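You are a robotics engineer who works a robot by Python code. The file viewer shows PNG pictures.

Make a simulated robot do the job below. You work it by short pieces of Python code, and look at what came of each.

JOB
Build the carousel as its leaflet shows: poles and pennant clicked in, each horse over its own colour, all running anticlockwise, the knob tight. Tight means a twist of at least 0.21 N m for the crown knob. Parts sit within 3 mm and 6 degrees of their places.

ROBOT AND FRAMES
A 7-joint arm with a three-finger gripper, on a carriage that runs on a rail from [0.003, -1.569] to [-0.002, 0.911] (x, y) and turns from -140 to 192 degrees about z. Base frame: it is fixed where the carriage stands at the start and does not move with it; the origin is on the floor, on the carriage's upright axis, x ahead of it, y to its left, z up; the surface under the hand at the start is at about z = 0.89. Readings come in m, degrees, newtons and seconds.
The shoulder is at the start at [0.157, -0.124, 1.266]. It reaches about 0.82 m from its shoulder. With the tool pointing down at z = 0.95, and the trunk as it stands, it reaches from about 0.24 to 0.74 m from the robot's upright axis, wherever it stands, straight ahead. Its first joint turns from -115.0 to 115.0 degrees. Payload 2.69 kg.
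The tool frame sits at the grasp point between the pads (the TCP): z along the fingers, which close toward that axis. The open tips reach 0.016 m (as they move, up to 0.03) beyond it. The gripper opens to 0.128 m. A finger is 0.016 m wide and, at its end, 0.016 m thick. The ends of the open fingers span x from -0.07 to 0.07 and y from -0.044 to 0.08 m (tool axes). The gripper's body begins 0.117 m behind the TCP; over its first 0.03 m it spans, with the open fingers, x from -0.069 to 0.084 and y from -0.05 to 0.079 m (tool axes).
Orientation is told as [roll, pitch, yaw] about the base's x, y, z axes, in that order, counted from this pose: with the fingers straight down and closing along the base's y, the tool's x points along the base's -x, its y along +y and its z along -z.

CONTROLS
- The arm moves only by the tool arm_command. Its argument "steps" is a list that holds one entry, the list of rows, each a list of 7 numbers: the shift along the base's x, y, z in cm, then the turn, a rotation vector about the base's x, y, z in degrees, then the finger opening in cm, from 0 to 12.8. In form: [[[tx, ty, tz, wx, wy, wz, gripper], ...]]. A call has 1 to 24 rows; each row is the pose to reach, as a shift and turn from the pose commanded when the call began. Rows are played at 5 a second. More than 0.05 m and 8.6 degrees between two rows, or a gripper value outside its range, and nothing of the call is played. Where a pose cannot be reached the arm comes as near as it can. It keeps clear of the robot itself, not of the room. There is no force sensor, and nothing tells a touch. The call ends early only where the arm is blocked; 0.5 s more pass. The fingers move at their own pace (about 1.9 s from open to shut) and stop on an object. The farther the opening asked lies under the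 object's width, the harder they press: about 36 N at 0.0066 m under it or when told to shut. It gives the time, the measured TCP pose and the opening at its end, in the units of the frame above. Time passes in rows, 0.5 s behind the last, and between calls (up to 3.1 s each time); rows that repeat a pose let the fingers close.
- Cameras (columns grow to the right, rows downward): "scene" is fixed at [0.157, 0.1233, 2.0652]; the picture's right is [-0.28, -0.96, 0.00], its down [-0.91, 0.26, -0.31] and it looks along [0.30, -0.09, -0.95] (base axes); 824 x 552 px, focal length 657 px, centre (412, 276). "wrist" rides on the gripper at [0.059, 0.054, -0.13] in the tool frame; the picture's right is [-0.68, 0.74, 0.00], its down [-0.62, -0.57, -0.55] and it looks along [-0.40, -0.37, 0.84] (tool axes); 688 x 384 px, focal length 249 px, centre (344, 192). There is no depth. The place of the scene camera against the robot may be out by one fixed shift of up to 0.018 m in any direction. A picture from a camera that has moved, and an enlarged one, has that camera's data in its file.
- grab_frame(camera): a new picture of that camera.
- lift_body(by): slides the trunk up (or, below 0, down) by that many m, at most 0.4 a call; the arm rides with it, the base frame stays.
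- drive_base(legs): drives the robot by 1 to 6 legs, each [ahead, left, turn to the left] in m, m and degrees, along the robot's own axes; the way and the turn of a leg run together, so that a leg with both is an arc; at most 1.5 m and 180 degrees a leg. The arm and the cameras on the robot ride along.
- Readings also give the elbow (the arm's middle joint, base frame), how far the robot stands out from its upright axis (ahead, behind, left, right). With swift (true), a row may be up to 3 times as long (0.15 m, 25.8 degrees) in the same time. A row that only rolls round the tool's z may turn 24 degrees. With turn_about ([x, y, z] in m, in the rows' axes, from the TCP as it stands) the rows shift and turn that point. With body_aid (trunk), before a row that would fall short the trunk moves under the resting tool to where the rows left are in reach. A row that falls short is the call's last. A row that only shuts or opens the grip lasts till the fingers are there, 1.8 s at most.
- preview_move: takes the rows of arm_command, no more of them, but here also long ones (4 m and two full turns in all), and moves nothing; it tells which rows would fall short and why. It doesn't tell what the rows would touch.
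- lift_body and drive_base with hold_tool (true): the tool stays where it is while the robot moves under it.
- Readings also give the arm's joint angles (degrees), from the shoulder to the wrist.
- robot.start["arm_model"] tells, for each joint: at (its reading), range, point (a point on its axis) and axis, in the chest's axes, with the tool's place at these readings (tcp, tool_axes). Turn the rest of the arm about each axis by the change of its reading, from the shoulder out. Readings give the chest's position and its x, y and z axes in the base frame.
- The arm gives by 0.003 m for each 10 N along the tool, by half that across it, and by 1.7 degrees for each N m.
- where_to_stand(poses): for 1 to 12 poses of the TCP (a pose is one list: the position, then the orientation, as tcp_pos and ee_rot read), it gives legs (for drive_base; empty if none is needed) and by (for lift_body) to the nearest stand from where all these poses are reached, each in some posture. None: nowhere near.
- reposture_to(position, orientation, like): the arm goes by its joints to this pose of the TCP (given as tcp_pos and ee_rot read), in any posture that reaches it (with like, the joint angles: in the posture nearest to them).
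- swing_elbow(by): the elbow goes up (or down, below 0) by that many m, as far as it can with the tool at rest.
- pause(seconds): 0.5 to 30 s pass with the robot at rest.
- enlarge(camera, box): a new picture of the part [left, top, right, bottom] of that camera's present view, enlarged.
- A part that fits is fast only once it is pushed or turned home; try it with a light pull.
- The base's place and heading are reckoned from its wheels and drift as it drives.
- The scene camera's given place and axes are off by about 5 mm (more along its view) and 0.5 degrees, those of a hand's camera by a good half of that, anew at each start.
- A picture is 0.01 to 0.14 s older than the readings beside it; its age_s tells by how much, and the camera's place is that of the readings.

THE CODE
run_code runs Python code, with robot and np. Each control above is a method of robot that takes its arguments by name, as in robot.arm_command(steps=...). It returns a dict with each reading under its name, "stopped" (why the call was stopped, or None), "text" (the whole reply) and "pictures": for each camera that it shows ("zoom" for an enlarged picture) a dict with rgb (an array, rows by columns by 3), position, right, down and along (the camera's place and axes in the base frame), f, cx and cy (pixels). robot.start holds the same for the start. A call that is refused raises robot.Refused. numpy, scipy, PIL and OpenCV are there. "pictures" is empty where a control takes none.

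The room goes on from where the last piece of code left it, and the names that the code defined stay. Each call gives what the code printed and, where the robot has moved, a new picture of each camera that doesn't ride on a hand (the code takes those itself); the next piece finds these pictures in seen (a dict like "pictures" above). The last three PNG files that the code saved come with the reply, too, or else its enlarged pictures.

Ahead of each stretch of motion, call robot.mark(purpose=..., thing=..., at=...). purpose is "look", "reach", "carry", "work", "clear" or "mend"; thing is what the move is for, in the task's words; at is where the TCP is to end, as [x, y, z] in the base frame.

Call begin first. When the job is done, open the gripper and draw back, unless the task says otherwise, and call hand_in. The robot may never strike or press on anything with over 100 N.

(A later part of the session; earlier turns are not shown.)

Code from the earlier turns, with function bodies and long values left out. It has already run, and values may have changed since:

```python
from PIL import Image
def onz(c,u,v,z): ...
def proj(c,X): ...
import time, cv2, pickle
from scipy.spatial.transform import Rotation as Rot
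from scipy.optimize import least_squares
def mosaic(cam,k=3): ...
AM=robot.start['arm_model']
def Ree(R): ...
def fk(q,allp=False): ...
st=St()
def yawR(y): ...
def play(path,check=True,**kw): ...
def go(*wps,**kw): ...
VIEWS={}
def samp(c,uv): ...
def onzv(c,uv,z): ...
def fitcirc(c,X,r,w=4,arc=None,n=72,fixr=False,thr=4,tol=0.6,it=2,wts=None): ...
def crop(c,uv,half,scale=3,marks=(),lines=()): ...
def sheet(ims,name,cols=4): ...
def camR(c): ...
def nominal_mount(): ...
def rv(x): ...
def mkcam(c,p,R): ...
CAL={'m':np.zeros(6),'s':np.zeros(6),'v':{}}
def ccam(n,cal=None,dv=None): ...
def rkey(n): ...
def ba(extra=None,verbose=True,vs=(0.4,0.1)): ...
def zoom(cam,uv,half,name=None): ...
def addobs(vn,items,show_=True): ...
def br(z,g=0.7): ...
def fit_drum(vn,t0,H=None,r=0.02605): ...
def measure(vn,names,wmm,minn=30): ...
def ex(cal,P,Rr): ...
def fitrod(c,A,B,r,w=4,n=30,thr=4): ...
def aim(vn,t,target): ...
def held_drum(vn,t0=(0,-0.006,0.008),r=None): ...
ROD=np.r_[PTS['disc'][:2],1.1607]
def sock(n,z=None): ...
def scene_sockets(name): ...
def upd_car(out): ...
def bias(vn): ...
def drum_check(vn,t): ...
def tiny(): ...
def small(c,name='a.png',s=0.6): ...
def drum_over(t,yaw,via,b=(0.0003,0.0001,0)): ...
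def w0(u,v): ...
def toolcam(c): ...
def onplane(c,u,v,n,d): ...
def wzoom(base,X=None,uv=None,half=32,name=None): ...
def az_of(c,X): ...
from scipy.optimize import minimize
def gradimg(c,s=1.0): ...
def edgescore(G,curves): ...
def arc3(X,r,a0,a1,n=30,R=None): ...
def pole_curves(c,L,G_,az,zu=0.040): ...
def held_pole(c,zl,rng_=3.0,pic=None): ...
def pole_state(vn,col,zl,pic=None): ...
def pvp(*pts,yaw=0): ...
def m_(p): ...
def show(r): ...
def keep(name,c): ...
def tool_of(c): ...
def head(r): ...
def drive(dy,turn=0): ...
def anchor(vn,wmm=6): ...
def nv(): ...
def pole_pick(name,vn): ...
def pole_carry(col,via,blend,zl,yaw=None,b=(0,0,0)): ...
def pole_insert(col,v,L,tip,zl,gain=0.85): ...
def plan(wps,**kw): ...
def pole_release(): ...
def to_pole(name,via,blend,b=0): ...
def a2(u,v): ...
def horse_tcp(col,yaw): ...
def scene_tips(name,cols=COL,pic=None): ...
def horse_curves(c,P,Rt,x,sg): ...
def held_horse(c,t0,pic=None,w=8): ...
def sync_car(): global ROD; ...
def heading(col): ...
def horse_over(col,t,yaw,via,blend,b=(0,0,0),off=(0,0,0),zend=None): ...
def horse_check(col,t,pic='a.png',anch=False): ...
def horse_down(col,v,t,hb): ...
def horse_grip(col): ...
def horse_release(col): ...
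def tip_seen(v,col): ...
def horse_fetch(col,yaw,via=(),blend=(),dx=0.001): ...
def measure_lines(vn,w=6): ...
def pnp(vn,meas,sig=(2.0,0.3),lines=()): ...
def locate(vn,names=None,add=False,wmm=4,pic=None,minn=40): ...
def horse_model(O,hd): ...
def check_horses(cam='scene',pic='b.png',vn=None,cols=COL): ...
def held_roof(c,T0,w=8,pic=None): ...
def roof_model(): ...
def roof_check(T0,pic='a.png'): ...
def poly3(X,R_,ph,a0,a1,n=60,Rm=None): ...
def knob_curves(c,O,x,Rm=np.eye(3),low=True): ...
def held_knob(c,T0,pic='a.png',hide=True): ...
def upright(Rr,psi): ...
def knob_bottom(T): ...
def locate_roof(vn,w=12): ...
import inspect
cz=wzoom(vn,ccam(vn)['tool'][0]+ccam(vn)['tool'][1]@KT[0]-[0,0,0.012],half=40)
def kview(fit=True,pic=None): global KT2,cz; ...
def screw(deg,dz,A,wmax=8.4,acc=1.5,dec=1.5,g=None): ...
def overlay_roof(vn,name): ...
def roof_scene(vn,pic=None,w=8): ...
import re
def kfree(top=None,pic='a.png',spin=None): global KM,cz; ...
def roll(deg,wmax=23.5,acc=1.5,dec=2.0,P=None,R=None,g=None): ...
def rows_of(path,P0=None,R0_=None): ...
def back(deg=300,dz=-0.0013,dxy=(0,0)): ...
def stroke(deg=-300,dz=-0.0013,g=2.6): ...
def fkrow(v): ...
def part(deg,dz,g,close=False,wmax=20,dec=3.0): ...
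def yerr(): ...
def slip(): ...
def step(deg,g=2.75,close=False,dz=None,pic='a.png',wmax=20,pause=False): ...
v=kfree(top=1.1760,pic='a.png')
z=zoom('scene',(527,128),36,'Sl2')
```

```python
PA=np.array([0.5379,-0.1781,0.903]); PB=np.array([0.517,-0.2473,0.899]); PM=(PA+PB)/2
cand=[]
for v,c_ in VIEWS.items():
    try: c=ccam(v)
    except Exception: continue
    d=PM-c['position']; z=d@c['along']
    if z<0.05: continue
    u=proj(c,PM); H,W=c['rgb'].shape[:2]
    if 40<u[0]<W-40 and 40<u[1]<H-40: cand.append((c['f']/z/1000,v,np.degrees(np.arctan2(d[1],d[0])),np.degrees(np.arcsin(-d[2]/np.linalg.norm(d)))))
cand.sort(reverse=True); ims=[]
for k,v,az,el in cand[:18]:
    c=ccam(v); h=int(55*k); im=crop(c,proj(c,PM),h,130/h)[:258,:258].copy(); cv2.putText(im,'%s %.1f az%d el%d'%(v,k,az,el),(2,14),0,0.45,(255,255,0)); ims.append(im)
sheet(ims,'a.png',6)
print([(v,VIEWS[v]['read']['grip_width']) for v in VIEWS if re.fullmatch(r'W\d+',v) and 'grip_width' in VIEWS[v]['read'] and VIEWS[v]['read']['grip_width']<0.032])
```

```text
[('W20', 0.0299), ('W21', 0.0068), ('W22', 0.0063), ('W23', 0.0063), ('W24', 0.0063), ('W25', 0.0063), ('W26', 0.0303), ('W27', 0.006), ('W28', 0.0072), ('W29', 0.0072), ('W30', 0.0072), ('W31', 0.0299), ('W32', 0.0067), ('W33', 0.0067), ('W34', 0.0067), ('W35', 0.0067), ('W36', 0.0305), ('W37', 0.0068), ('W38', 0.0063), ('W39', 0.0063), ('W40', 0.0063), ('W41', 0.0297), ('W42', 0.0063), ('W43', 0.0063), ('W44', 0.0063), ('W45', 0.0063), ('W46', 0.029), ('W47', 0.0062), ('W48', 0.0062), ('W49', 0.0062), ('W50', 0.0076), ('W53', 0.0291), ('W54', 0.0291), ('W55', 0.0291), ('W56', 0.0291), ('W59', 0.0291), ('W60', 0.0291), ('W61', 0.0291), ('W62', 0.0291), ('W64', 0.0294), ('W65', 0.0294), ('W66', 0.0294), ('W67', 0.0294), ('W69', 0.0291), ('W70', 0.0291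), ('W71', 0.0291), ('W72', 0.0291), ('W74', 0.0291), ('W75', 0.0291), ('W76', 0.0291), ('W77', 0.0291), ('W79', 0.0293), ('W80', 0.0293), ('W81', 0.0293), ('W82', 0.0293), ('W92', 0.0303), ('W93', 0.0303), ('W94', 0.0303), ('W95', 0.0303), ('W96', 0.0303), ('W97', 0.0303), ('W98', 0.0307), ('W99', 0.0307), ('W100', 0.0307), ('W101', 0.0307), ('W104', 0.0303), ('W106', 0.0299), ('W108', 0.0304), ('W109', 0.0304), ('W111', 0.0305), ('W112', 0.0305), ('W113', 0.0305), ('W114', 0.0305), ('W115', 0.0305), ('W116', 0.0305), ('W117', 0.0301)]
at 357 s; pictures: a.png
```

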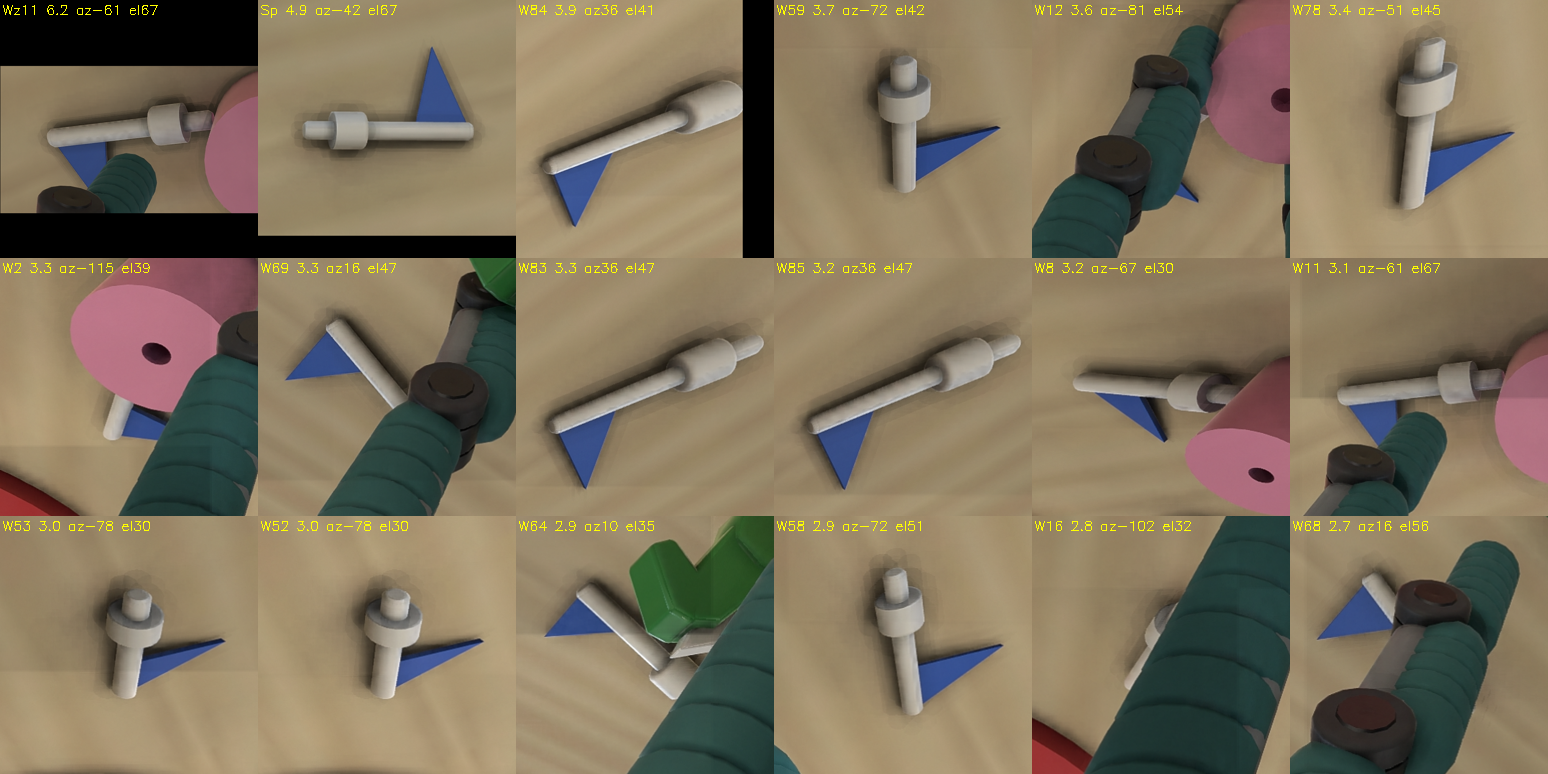

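View /workdir/runs/start0/a.png

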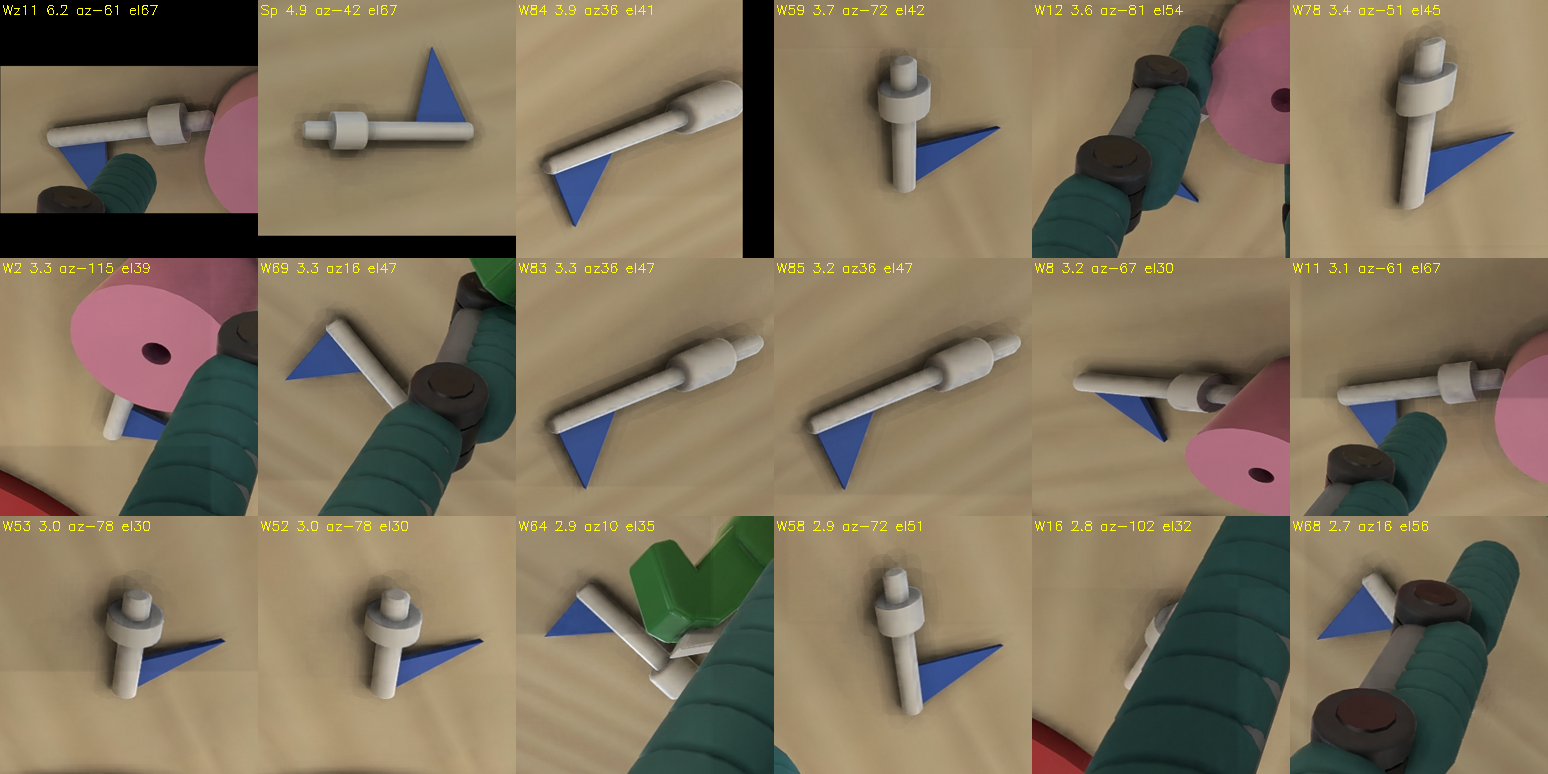

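```python
def pen_curves(c,O,Rm,d,mask=None):
    """O pin tip, Rm: x to flag, z to top. d=[rp,s0,s1,rc,rs,L,f0,f1,ft,fl] mm"""
    rp,s0,s1,rc,rs,L,f0,f1,ft,fl=np.array(d)/1000; cp=Rm.T@(c['position']-O); az=np.arctan2(cp[1],cp[0]); D=np.hypot(cp[0],cp[1]); W_=lambda p:O+np.array(p)@Rm.T
    def sil(r,a,b,n):
        h=np.arccos(r/D); return [W_([[r*np.cos(az+s*h),r*np.sin(az+s*h),z] for z in np.linspace(a,b,n)]) for s in(1,-1)]
    def rim(r,z,a0,a1,n=16):
        th=az+np.radians(np.linspace(a0,a1,n)); return W_(np.stack([r*np.cos(th),r*np.sin(th),z+0*th],1))
    fromtop=cp[2]>s1; frompin=cp[2]<s0; ov=lambda z,dr:abs(cp[2]-z)/D*dr
    C=sil(rp,0.002,s0-0.001-(ov(s0,rc) if not frompin else 0)*0.9,8) if (frompin or s0-0.001-ov(s0,rc)*0.9>0.003) else []
    C+=sil(rc,s0+0.0015,s1-0.0015,12)+sil(rs,s1+0.001+(ov(s1,rc) if not fromtop else 0)*0.9,L-0.002,40)
    C+=[rim(rc-0.0004,s0+0.0004,-75,75),rim(rc-0.0004,s1-0.0004,-75,75)]
    if cp[2]>L: C.append(rim(rs-0.0005,L,110,250,10))
    else: C.append(rim(rs-0.0005,L,-70,70,10))
    if cp[2]<0: C.append(rim(rp-0.0005,0,110,250,10))
    elif not fromtop or ov(s0,rc-rp)<s0-0.002: C.append(rim(rp-0.0005,0,-70,70,10))
    t=np.linspace(0.25,0.97,20)[:,None]
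    for f in(f0,f1): C.append(W_((1-t)*np.array([0,0,f])+t*np.array([fl,0,ft])))
    return [proj(c,a) for a in C]
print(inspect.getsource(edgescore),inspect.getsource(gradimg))
c=ccam('Sp'); pts=[(232,335),(585,337),(498,163),(466,317),(569,317),(295,335),(362,335)]
for u in pts: print(u,np.round(onz(c,u[0],u[1],0.9015),4))
```

```text
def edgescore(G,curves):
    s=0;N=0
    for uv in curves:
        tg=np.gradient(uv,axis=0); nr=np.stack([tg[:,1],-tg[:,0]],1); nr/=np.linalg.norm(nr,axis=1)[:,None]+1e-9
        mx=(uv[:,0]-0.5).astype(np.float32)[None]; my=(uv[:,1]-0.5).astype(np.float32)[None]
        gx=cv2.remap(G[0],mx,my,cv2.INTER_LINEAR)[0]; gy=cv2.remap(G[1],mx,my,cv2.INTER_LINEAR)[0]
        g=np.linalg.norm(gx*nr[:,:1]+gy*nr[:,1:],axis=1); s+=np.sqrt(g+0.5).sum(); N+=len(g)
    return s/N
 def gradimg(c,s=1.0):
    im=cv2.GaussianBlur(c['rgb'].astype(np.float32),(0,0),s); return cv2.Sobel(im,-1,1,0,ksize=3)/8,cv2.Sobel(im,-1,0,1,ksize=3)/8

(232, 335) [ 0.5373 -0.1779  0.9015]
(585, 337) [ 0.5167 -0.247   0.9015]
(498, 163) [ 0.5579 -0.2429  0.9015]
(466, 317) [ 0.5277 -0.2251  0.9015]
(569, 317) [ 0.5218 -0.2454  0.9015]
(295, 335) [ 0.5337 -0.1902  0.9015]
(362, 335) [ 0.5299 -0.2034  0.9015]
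at 357 s; pictures: none, as the robot has not moved
```

```python
def frame(zv,xv):
    z=np.array(zv,float); z/=np.linalg.norm(z); x=np.array(xv,float); x-=z*(x@z); x/=np.linalg.norm(x); return np.stack([x,np.cross(z,x),z],1)
O0=np.array([0.5373,-0.1779,0.9040]); R0p=frame([0.5167-0.5373,-0.247+0.1779,-0.005],[0.96,-0.28,0]); d0=np.array([3.8,12,26,7.8,3.8,72,46,71,56,35.])
vs=['Sp','W84','W59','W78','W83','W53','W58']; cs=[ccam(v) for v in vs]
def sub(c,X,h):
    u=proj(c,X); l=int(max(u[0]-h,0)); t=int(max(u[1]-h,0)); o=dict(c); o['rgb']=c['rgb'][t:t+2*h,l:l+2*h]; o['cx']=c['cx']-l; o['cy']=c['cy']-t; return o
cs=[sub(c,PM,300) for c in cs]
def unp(x): return O0+x[:3]/1000, R0p@rv(x[3:6]), d0+x[6:]
x=np.zeros(16)
for s,stp in((3,1.0),(1.5,0.5),(1,0.25)):
    Gs=[gradimg(c,s) for c in cs]
    f=lambda x:-sum(edgescore(G,pen_curves(c,*unp(x))) for G,c in zip(Gs,cs))+1e-3*(x**2).sum()
    for rep in range(2):
        o=minimize(f,x,method='Powell',options=dict(direc=np.diag([1,1,1,1.5,1.5,3]+[.3,1,1,.3,.3,1,1,1,1,1])*stp*0.3,maxfev=1500,xtol=0.03,ftol=1e-4)); x=o.x
    print(s,np.round(x,2),o.fun)
PO,PR,PDm=unp(x); print(PO,PR,PDm,'top',PO+PR[:,2]*PDm[5]/1000)
ims=[]
for c in cs:
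    k=c['f']/((PM-c['position'])@c['along'])/1000; h=int(52*k); ims.append(crop(c,proj(c,PM),h,200/h,lines=pen_curves(c,PO,PR,PDm))[:398,:398])
sheet(ims,'a.png',4)
```

```text
3 [-0.83 -0.6   0.04 -0.49  1.2  -4.77 -0.07 -0.84 -0.67  0.   -0.18 -2.78 -0.16 -0.76  1.79  4.11] -24.713586464091666
1.5 [-0.94 -0.57 -0.06 -0.3   1.18 -4.32  0.1  -0.75 -0.8   0.15  0.04 -2.28  0.1  -0.65  1.66  4.66] -31.51354796484111
1 [-0.98 -0.59 -0.03 -0.24  1.18 -4.26  0.12 -0.81 -0.85  0.18  0.07 -2.14  0.19 -0.75  1.61  4.88] -35.400517051658774
[ 0.5363 -0.1785  0.904 ] [[ 0.9628  0.0533 -0.2651]
 [-0.2603 -0.0827 -0.962 ]
 [-0.0731  0.9952 -0.0657]] [ 3.9166 11.1891 25.1482  7.9789  3.8676 69.8643 46.1862 70.2492 57.6063 39.8763] top [ 0.5178 -0.2457  0.8994]
at 357 s; pictures: a.png
```

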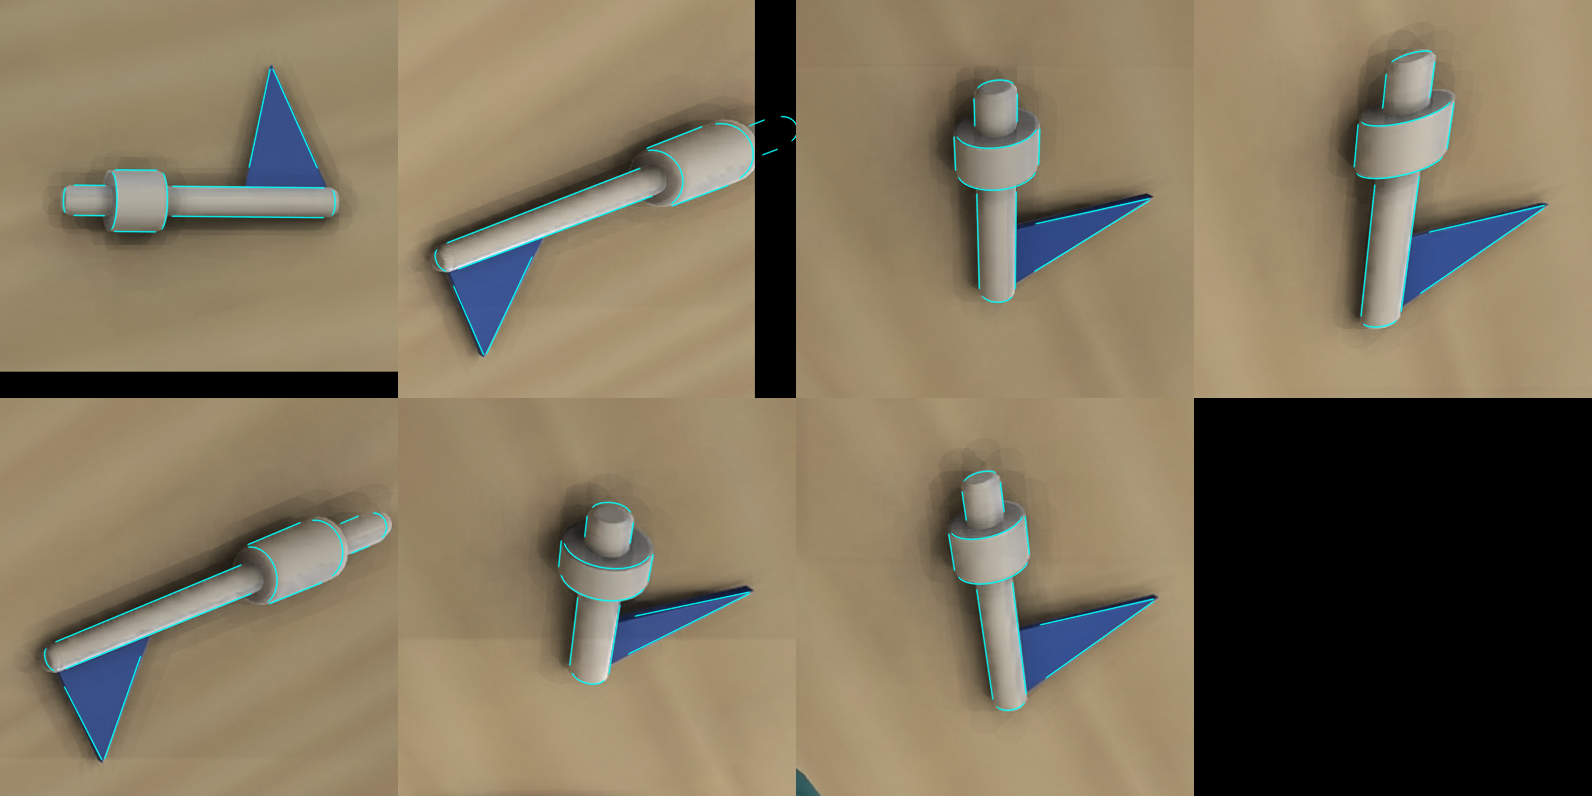

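```python
def tcam(v):
    c=ccam(v); P,Rt=c['tool']; o=dict(c); o['position']=Rt.T@(c['position']-P)
    for k in('right','down','along'): o[k]=Rt.T@c[k]
    return o
def sph(c,X,r,n=60):
    d=X-c['position']; D=np.linalg.norm(d); d/=D; a=np.cross(d,[0,0,1.]); a/=np.linalg.norm(a); b=np.cross(d,a); th=np.linspace(0,2*np.pi,n)
    return proj(c,X-d*r*r/D+r*np.sqrt(1-r*r/D/D)*(np.outer(np.cos(th),a)+np.outer(np.sin(th),b)))
ims=[]
for v,zt in(('W21',0.028),('W20',0.030),('W118',0.030)):
    c=tcam(v); w=VIEWS[v]['read']['grip_width']; rf=w/2+0.008
    L=[sph(c,np.array([rf*np.cos(a),rf*np.sin(a),zt-0.008]),0.008) for a in np.radians([90,-30,210])]
    ims.append(crop(c,proj(c,np.array([0,0,0.015])),200,1.35,lines=L))
sheet(ims,'a.png',3)
```

```text
at 357 s; pictures: a.png
```

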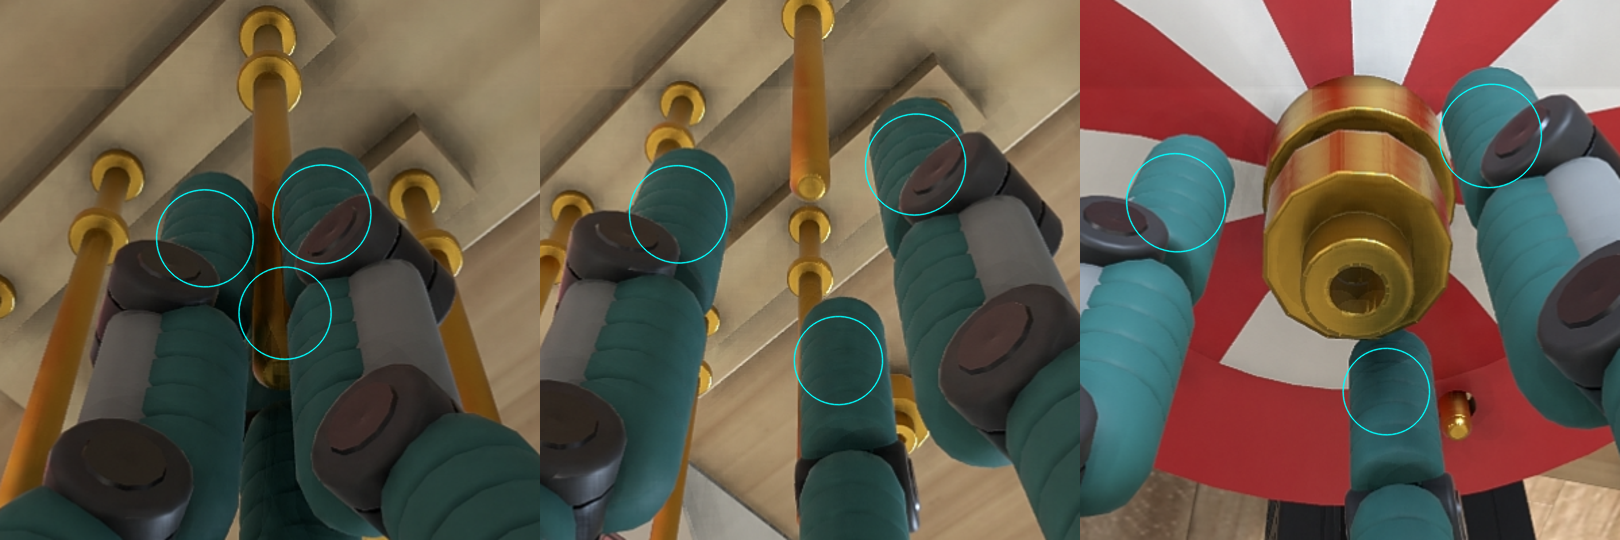

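```python
print(CAL['m'],CAL['s'])
print([(v,VIEWS[v]['read'].get('grip_width')) for v in VIEWS if re.fullmatch(r'W\d+',v) and (VIEWS[v]['read'].get('grip_width') or 1)>0.05])
ims=[]
for v in ('W1','W7','W83'):
    c=tcam(v); w=VIEWS[v]['read'].get('grip_width',0.128); rf=w/2+0.008; print(v,w,c['rgb'].shape)
    for a in np.radians([210,90]):
        X=np.array([rf*np.cos(a),rf*np.sin(a),0.012 if w>0.11 else 0.024]); ims.append(crop(c,proj(c,X),80,3.2))
sheet(ims,'a.png',3)
```

```text
[-1.2061 -0.9477 -0.4974  0.001   0.1757  0.3097] [10.8712 -3.8197 -8.5414 -0.1598  0.0309 -0.1989]
[('W0', 0.1281), ('W1', 0.0806), ('W2', 0.0529), ('W3', 0.0529), ('W4', 0.0529), ('W5', 0.0529), ('W7', 0.0753), ('W11', 0.076), ('W15', 0.0757), ('W19', 0.0658), ('W51', 0.054), ('W52', 0.054), ('W57', 0.0536), ('W58', 0.0536), ('W63', 0.0534), ('W68', 0.0535), ('W73', 0.0538), ('W78', 0.0535), ('W83', 0.0558), ('W89', 0.0566), ('W90', 0.0545), ('W91', 0.0508)]
W1 0.0806 (1152, 2064, 3)
W7 0.0753 (1152, 2064, 3)
W83 0.0558 (1152, 2064, 3)
at 357 s; pictures: a.png
```

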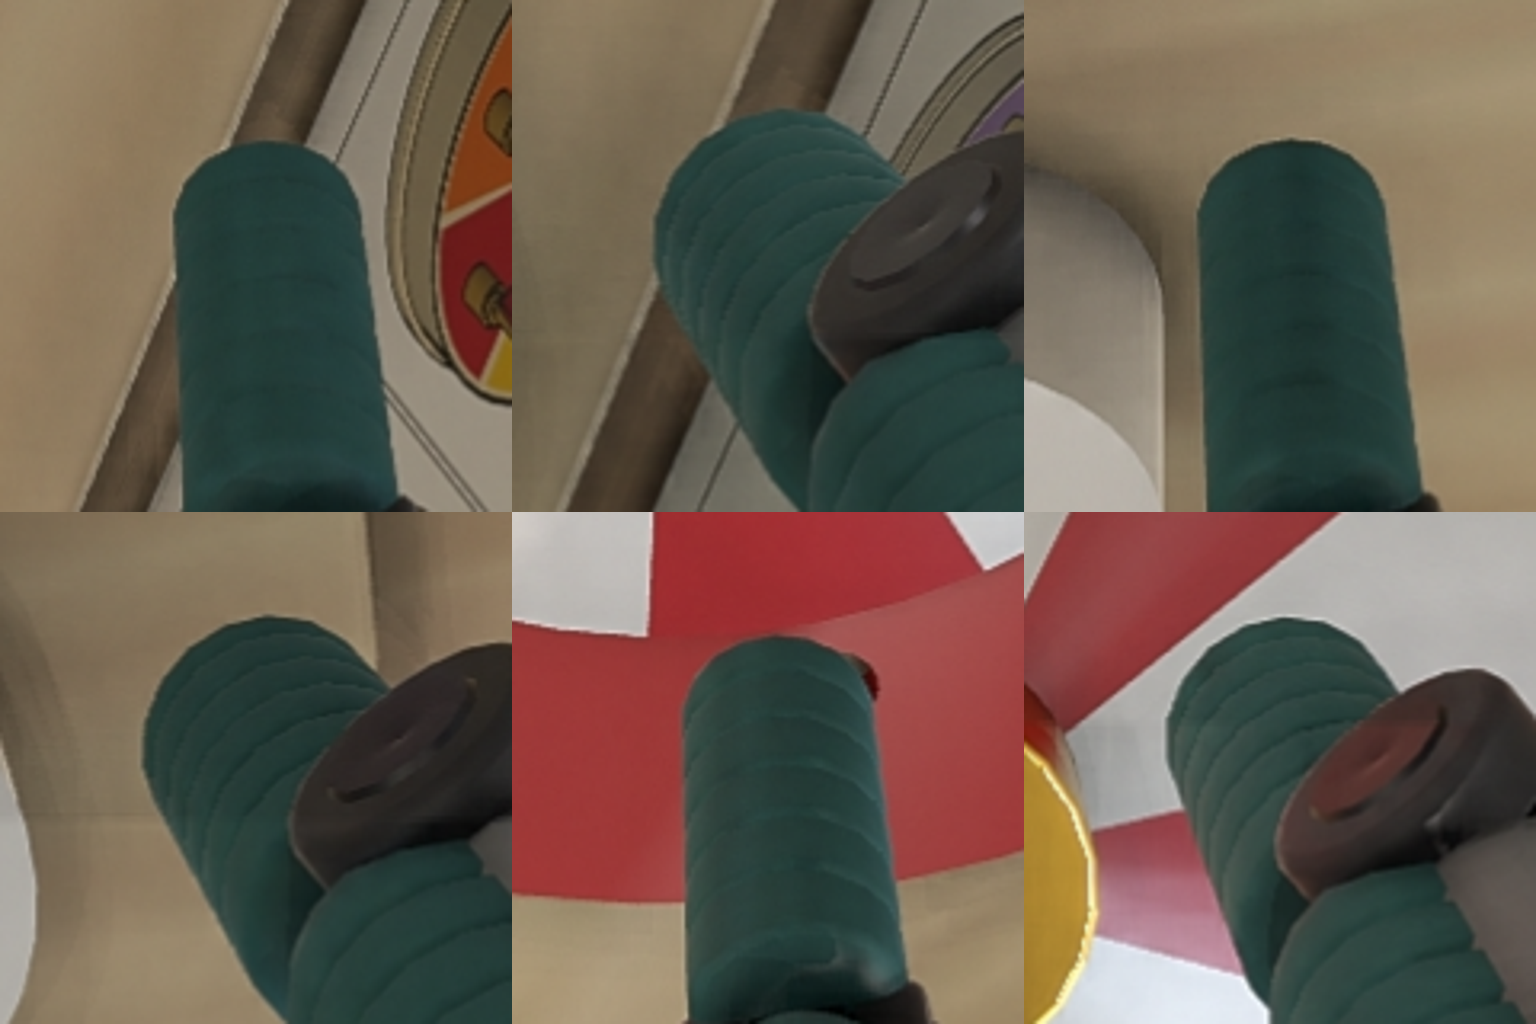

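```python
def tipcurve(c,X,rc=0.002,R=0.008,span=70):
    d=X-c['position']; az=np.arctan2(d[1],d[0])+np.pi; th=az+np.radians(np.linspace(-span,span,25)); E=np.stack([np.cos(th),np.sin(th),0*th],1)
    Cn=X-[0,0,rc]+(R-rc)*E; v=Cn-c['position']; T=np.stack([-np.sin(th),np.cos(th),0*th],1); n=np.cross(T,v); n/=np.linalg.norm(n,axis=1)[:,None]; n*=np.sign((n*E).sum(1))[:,None]
    return proj(c,Cn+rc*n)
ims=[]
for v in ('W21','W20','W26','W118','W1'):
    c=tcam(v); w=VIEWS[v]['read']['grip_width']; G=gradimg(c,1.2); L=[]; out=[]
    for a in np.radians([90,-30,210]):
        if v=='W21' and a>3: continue
        e=np.array([np.cos(a),np.sin(a),0]); rf=w/2+0.008
        zs=np.arange(0.02,0.04,0.0002); sc=[edgescore(G,[tipcurve(c,e*rf+[0,0,z])]) for z in zs]; z=zs[np.argmax(sc)]; out.append(round(z*1000,1)); L.append(tipcurve(c,e*rf+[0,0,z]))
    print(v,w,out); ims.append(crop(c,proj(c,np.array([0,0,0.025])),170,1.55,lines=L))
sheet(ims[:3],'a.png',3)
```

```text
W21 0.0068 [np.float64(30.0), np.float64(31.4)]
W20 0.0299 [np.float64(33.2), np.float64(33.8), np.float64(33.2)]
W26 0.0303 [np.float64(33.2), np.float64(33.6), np.float64(32.8)]
W118 0.0441 [np.float64(32.8), np.float64(34.2), np.float64(30.6)]
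W1 0.0806 [np.float64(28.0), np.float64(32.0), np.float64(30.2)]
at 357 s; pictures: a.png
```

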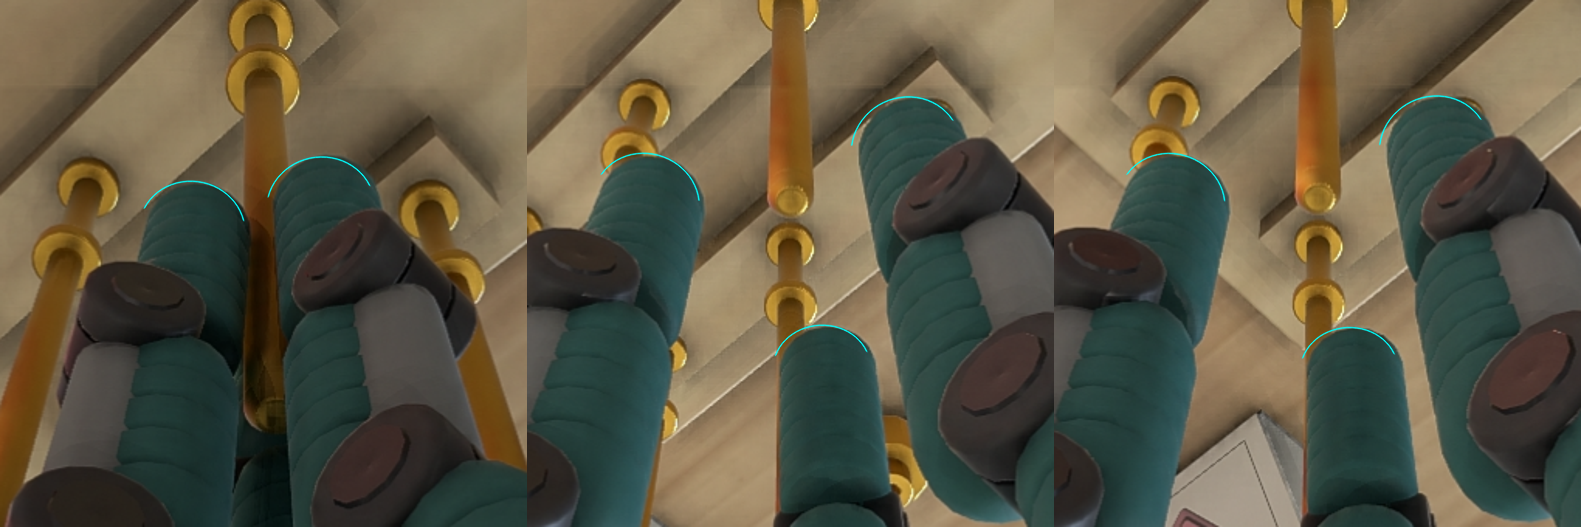

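```python
u_=PR[:,0].copy(); s_=PR[:,2].copy(); sh=np.r_[s_[:2],0]/np.linalg.norm(s_[:2]); uh=np.cross(sh,[0,0,1.])*-1
print(uh,u_)
Cg=PO+s_*0.0377-uh*0.00533; PSI=np.degrees(np.arctan2(uh[1],uh[0]))+7.8-90; PG=np.r_[Cg[:2],0.928]; print(PG,PSI)
Rg=yawR(PSI); PT=(Rg.T@(PO-PG),Rg.T@PR); print('pennant in tool',np.round(PT[0]*1000,1),PT[1])
def pen_target(T,beta,tip):
    Rm=rv([0,0,beta]); R=Rm@T[1].T; return np.array(tip)-R@T[0],R
def ik(P,R,b,q0,zc=1.218,head=0):
    Q=rv([0,0,head]); lo,hi=np.array(AM['range']).T
    def f(q):
        p,r=fk(q); return np.r_[(Q@p+[0,b,zc]-P)*1000,Rot.from_matrix(Q@r@R.T).as_rotvec(degrees=True)*5,((q-(lo+hi)/2)/((hi-lo)/2))**3*0.5]
    o=least_squares(f,q0,bounds=(lo,hi)); return o.x,np.linalg.norm(o.fun[:6])
Pi,Ri=pen_target(PT,-29.09,np.r_[ROD[:2],1.176-0.0115]); print(Pi,Ri)
for b in(0.55,0.65,0.75,0.85):
    for q0 in([20,-20,30,60,30,100,0],[20,-20,30,60,-120,120,60],[20,-20,30,60,-30,-120,60]):
        q,e=ik(Pi,Ri,b,np.array(q0,float)); print(b,np.round(q),round(e,1))
print(robot.where_to_stand(poses=[[float(x) for x in list(Pi)+list(Ree(Ri))]]))
c=ccam('W93'); F=onz(c,540,775,0.0); print('counter foot',F,[np.round(onz(c,u,v,z),2) for z in(0.9,) for u,v in((580,560),(340,480),(0,715))])
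print('table corner',onz(c,287,198,0.89))
```

```text
[ 0.9641 -0.2657 -0.    ] [ 0.9628 -0.2603 -0.0731]
[ 0.5212 -0.2133  0.928 ] -97.60582618682636
pennant in tool [36.5 10.4 24. ] [[-0.1306 -0.0749 -0.9886]
 [ 0.9887  0.0637 -0.1354]
 [ 0.0731 -0.9952  0.0657]]
[0.5216 0.3381 1.2005] [[-0.1505  0.895  -0.4199]
 [-0.002  -0.425  -0.9052]
 [-0.9886 -0.1354  0.0657]]
0.55 [ -32.   38.   60.   78. -128.  134.   81.] 0.0
0.55 [ -32.   38.   60.   78. -128.  134.   81.] 0.0
0.55 [  29.  -45.   59.   79. -164. -164.   32.] 17.7
0.65 [ -38.   57.   66.   63. -130.  120.   80.] 0.0
0.65 [ -38.   57.   66.   63. -130.  120.   80.] 0.0
0.65 [  47.  -58.   61.   72. -164. -164.   28.] 71.5
0.75 [ -32.   61.   74.   44. -129.  108.   76.] 0.0
0.75 [ -32.   61.   74.   44. -129.  108.   76.] 0.0
0.75 [  57.  -60.   63.   62. -164. -164.   22.] 136.6
0.85 [ -10.   44.   76.   40. -128.  100.   78.] 0.0
0.85 [ -10.   44.   76.   39. -128.  100.   78.] 0.0
0.85 [  63.  -58.   67.   43. -164. -164.    8.] 203.5
{'stopped': None, 'text': 'legs: [[-0.003, 0.45, 0.0], [0.0, 0.0, 15.0]]\nby: 0.0', 'legs': [[-0.003, 0.45, 0.0], [0.0, 0.0, 15.0]], 'by': 0.0, 'pictures': {}}
counter foot [1.0002 2.2458 0.    ] [array([0.71, 0.66, 0.9 ]), array([0.86, 0.66, 0.9 ]), array([1.12, 1.03, 0.9 ])]
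table corner [0.8904 0.4796 0.89  ]
at 357 s; pictures: scene
```

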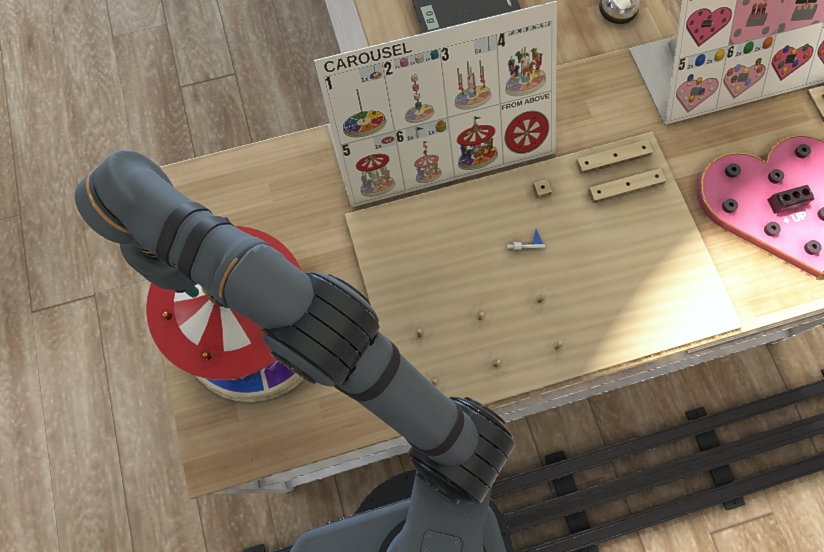

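```python
H=PG+[0,0,0.04]
p=plan([(np.r_[st.P[:2],1.275],st.R,4.4),([0.518,0.08,1.235],-112,4.2),(PG+[0,0,0.12],PSI+0.4,4.0),(H,PSI+0.4,4.0)],blend=[0.04,0.1,0.06]); print(len(p)); print(np.round([a[0] for a in p],3))
robot.mark(purpose='reach',thing='pennant',at=[float(x) for x in np.round(PG,4)])
play(p)
vn=nv(); c=keep(vn,mosaic('wrist',3)); c['sig']=[4,4,2,.2,.2,.5]; locate(vn); c=ccam(vn)
im=c['rgb'].copy()
for L in pen_curves(c,PO,PR,PDm): cv2.polylines(im,[np.int32(L)],False,(0,255,255),1)
Image.fromarray(im[100:800,500:1560]).save('a.png'); tiny()
```

```text
19
[[ 0.515  0.313  1.194]
 [ 0.515  0.313  1.227]
 [ 0.516  0.299  1.266]
 [ 0.516  0.255  1.265]
 [ 0.516  0.212  1.258]
 [ 0.517  0.169  1.25 ]
 [ 0.517  0.126  1.24 ]
 [ 0.518  0.084  1.226]
 [ 0.518  0.044  1.209]
 [ 0.519  0.006  1.187]
 [ 0.519 -0.032  1.164]
 [ 0.52  -0.069  1.14 ]
 [ 0.52  -0.106  1.117]
 [ 0.52  -0.143  1.093]
 [ 0.521 -0.179  1.068]
 [ 0.521 -0.205  1.033]
 [ 0.521 -0.213  0.997]
 [ 0.521 -0.213  0.975]
 [ 0.521 -0.213  0.968]]
t 360.9 tcp [ 0.5213 -0.2127  0.9669] w 0.0405 err mm [ 0.1  0.7 -1.1] deg [-0.09  0.11 -0.69] q [72.6, -49.1, 52.9, 75.9, -16.3, 59.9, 58.0] chest [-0.0002, 0.1198, 1.2214] 
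W119 dv [-0.74 -1.86 -0.09 -0.03  0.04  0.03] sd [0.13 0.15 0.5  0.07 0.08 0.03] true-cmd [-0.61 -1.62 -0.63] [-0.14  0.15 -0.58]
   {'block': [0.0, 0.0], 'ht2': [-0.0, 0.2], 'kn1': [-0.1, 0.0], 'kn2': [-0.0, -0.1], 'kn3': [0.0, -0.3], 'kf1': [0.1, 0.1]}
at 361 s; pictures: scene, a.png
```

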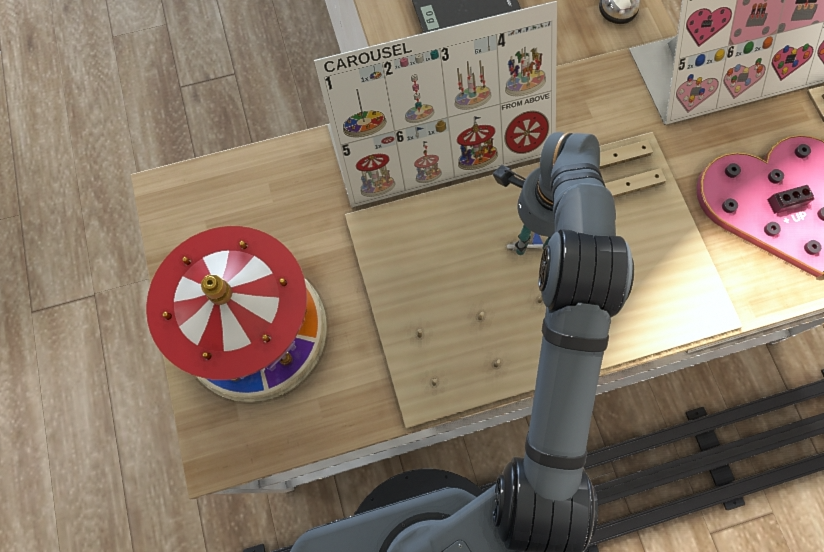

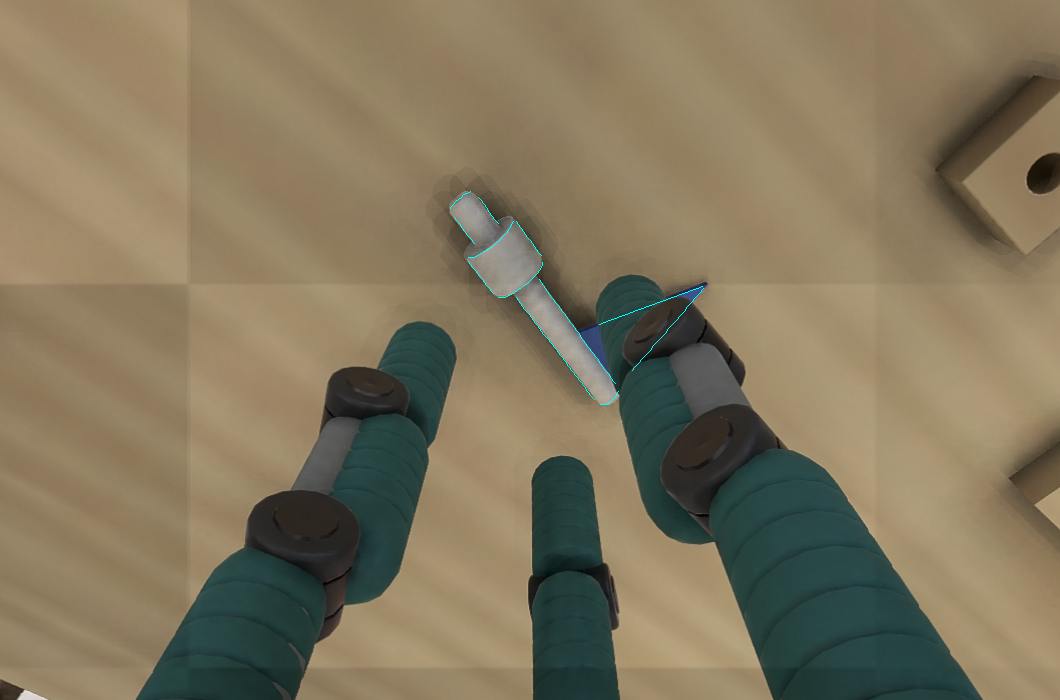

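```python
B=bias(vn); Pc=PG-B
go((Pc+[0,0,0.015],PSI+0.55,4.0),(Pc,PSI+0.55,3.8),vmax=0.016,blend=0.008)
vn=nv(); c=keep(vn,mosaic('wrist',3)); c['sig']=[4,4,2,.2,.2,.5]; locate(vn); c=ccam(vn); cz=wzoom(vn,PO+PR[:,2]*0.036,half=50)
im=cz['rgb'].copy(); Image.fromarray(cv2.resize(im,None,fx=1.6,fy=1.6,interpolation=cv2.INTER_CUBIC)).save('a.png'); print(c['tool'][0]-PG); tiny()
```

```text
t 362.3 tcp [ 0.523  -0.2122  0.9286] w 0.0384 err mm [ 1.2 -0.5 -0. ] deg [-0.19  0.12 -0.64] q [72.7, -49.4, 57.7, 76.1, -14.6, 53.9, 60.0] chest [-0.0004, 0.1198, 1.2214] 
W120 dv [-0.14 -0.56 -0.03  0.01  0.04 -0.04] sd [0.11 0.17 0.4  0.06 0.07 0.03] true-cmd [-0.09 -0.92 -0.09] [-0.16  0.13 -0.62]
   {'block': [0.1, 0.0], 'ht2': [0.2, 0.2], 'kn1': [-0.2, 0.0], 'kn2': [-0.1, -0.1], 'kn3': [-0.1, -0.2], 'kf1': [0.1, 0.1]}
[0.0005 0.0007 0.0005]
at 362 s; pictures: scene, a.png
```

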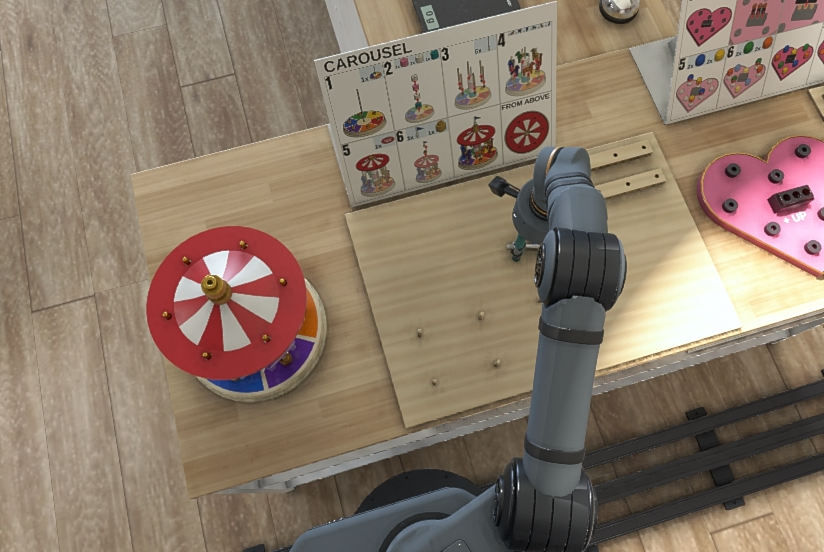

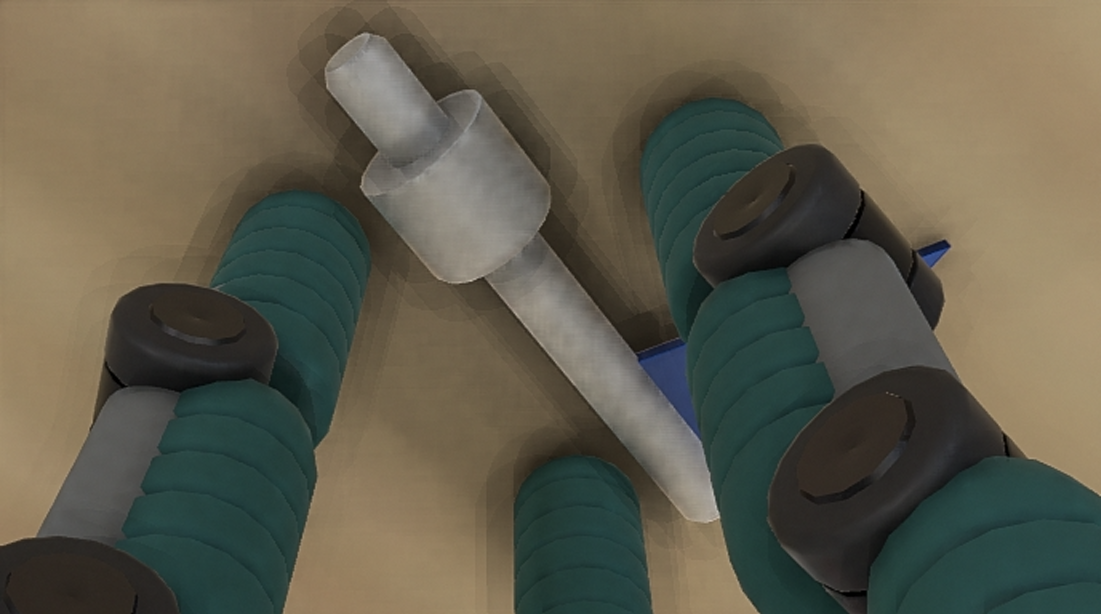

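```python
P1=st.P+[-0.0004,-0.0005,-0.0012]
play([(P1,st.R,3.2),(P1,st.R,1.2)])
def held_pen(cs,T0,pic='a.png',hide=None,stp0=1.0,tool=None):
    """cs: cameras; T0=(pin tip, axes) in tool"""
    P,Rt=tool or cs[0]['tool']; t,Rr=T0; mid=np.array([0,0,0.03])
    def pose(x):
        R2=rv(x[3:])@Rr; return t+Rr@mid+x[:3]/1000-R2@mid,R2
    def cur(c,x):
        t2,R2=pose(x); return pen_curves(c,P+Rt@t2,Rt@R2,PDm)
    x=np.zeros(6)
    for s,st_ in((5,1.0*stp0),(2.5,0.5),(1.2,0.2)):
        Gs=[gradimg(c,s) for c in cs]
        o=minimize(lambda x:-sum(edgescore(G,cur(c,x)) for G,c in zip(Gs,cs))+5e-4*(x**2).sum(),x,method='Nelder-Mead',options=dict(initial_simplex=x+np.r_[np.zeros((1,6)),np.diag([1,1,1,3,2.5,2.5])*st_],maxfev=900,xatol=0.01,fatol=1e-4)); x=o.x
    T=pose(x); print('change',np.round(x,2),'tip in tool',np.round(T[0]*1000,2),'score',round(-o.fun,2),'lean in map',np.round(np.degrees((Rt@T[1])[:,2]),2),'flag az',round(np.degrees(np.arctan2(*(Rt@T[1])[[1,0],0])),2))
    if pic:
        ims=[]
        for c in cs:
            X=P+Rt@(T[0]+T[1]@np.array([0.005,0,0.033])); k=c['f']/((X-c['position'])@c['along'])/1000; h=int(50*k); ims.append(crop(c,proj(c,X),h,380/h,lines=cur(c,x))[:758,:758])
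        sheet(ims,pic,2)
    return T
vn=nv(); c=keep(vn,mosaic('wrist',3)); c['free']=False; c['sig']=[4,4,2,.2,.2,.5]; locate(vn); c=ccam(vn); cz=wzoom(vn,PO+PR[:,2]*0.036,half=50); P,Rt=c['tool']
PT=held_pen([cz],(Rt.T@(PO-P),Rt.T@PR)); Image.fromarray(cz['rgb']).save('b.png')
```

```text
t 363.6 tcp [ 0.5219 -0.2119  0.9278] w 0.0182 err mm [0.5 0.3 0.4] deg [-0.19  0.13 -0.74] q [72.8, -49.3, 57.9, 76.1, -14.5, 53.7, 59.9] chest [-0.0004, 0.1198, 1.2214] 
W121 dv [ 0.12 -1.28  0.03  0.03 -0.04  0.14] sd [0.11 0.17 0.4  0.06 0.07 0.03] true-cmd [-0.08 -1.25 -0.15] [-0.14  0.09 -0.64]
   {'block': [0.0, 0.0], 'ht2': [0.1, 0.2], 'kn1': [-0.2, 0.0], 'kn2': [-0.1, -0.1], 'kn3': [-0.0, -0.2], 'kf1': [0.1, 0.1]}
change [ 0.02  0.91 -0.76 -3.1   0.52  0.11] tip in tool [36.73 11.05 21.95] score 3.06 lean in map [-15.06 -55.08  -4.69] flag az -15.19
at 364 s; pictures: scene, a.png, b.png
```

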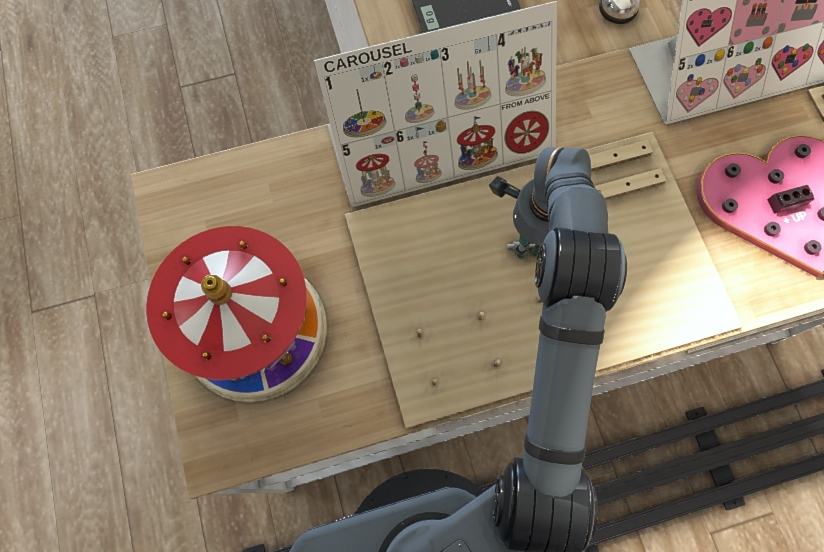

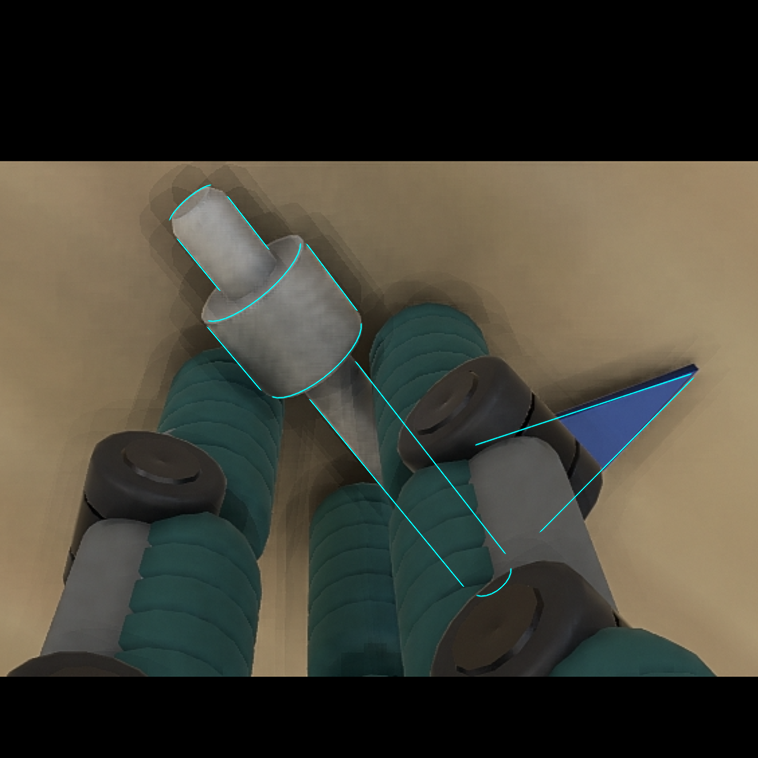

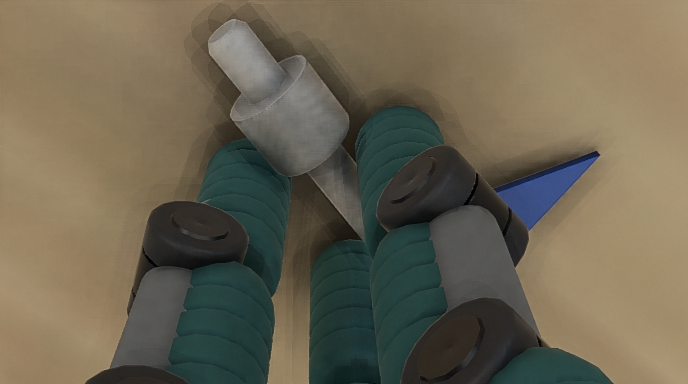

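```python
Pi,Ri=pen_target(PT,-29.09,np.r_[ROD[:2],1.176-0.0115]); print(Pi,Ri)
BF=0.70; Pcar=np.array([Pi[0],Pi[1]-(BF-0.12),1.262])
p=plan([(st.P+[0,0,0.06],st.R,None),(Pcar,Ri,None)],blend=0.03); print(len(p))
print(robot.preview_move(steps=[rows_of(p)])['text'])
q=np.array(st.last['joint angles'])
for a in p[::2]+p[-1:]:
    q,e=ik(a[0],a[1],0.12,q); pp=fk(q,True)[2]+[0,0.12,1.22]; print(np.round(a[0],3),np.round(q),round(e,1),np.round(pp[3],2),np.round(pp[5],2))
```

```text
[0.5217 0.3369 1.2004] [[-0.1559  0.8705 -0.4669]
 [-0.0122 -0.4744 -0.8802]
 [-0.9877 -0.1315  0.0846]]
16
every row is in reach
[ 0.521 -0.212  0.938] [ 17.  25.  51.  89. -12.  47.  42.] 0.0 [ 0.39 -0.09  1.37] [ 0.52 -0.21  1.22]
[ 0.521 -0.214  1.002] [ 13.  28.  43.  88. -21.  56.  46.] 0.0 [ 0.38 -0.06  1.41] [ 0.53 -0.19  1.28]
[ 0.521 -0.219  1.047] [ -2.  39.  41.  84. -42.  62.  61.] 0.0 [ 0.39 -0.    1.41] [ 0.56 -0.13  1.31]
[ 0.522 -0.224  1.092] [-13.  44.  42.  78. -62.  72.  71.] 0.0 [0.4  0.04 1.41] [ 0.59 -0.07  1.32]
[ 0.522 -0.229  1.138] [-20.  46.  46.  73. -81.  84.  77.] 0.0 [0.41 0.07 1.39] [ 0.61 -0.03  1.31]
[ 0.522 -0.234  1.183] [-24.  47.  51.  67. -99.  97.  78.] 0.0 [0.43 0.09 1.37] [ 0.63 -0.    1.29]
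[ 0.522 -0.239  1.228] [ -29.   52.   59.   58. -118.  110.   73.] 0.0 [0.44 0.1  1.34] [0.65 0.01 1.26]
[ 0.522 -0.243  1.258] [ -34.   58.   66.   48. -131.  117.   67.] 0.0 [0.44 0.1  1.3 ] [0.65 0.   1.24]
[ 0.522 -0.243  1.262] [ -34.   58.   67.   46. -132.  118.   66.] 0.0 [0.44 0.1  1.3 ] [0.65 0.   1.24]
at 364 s; pictures: scene
```

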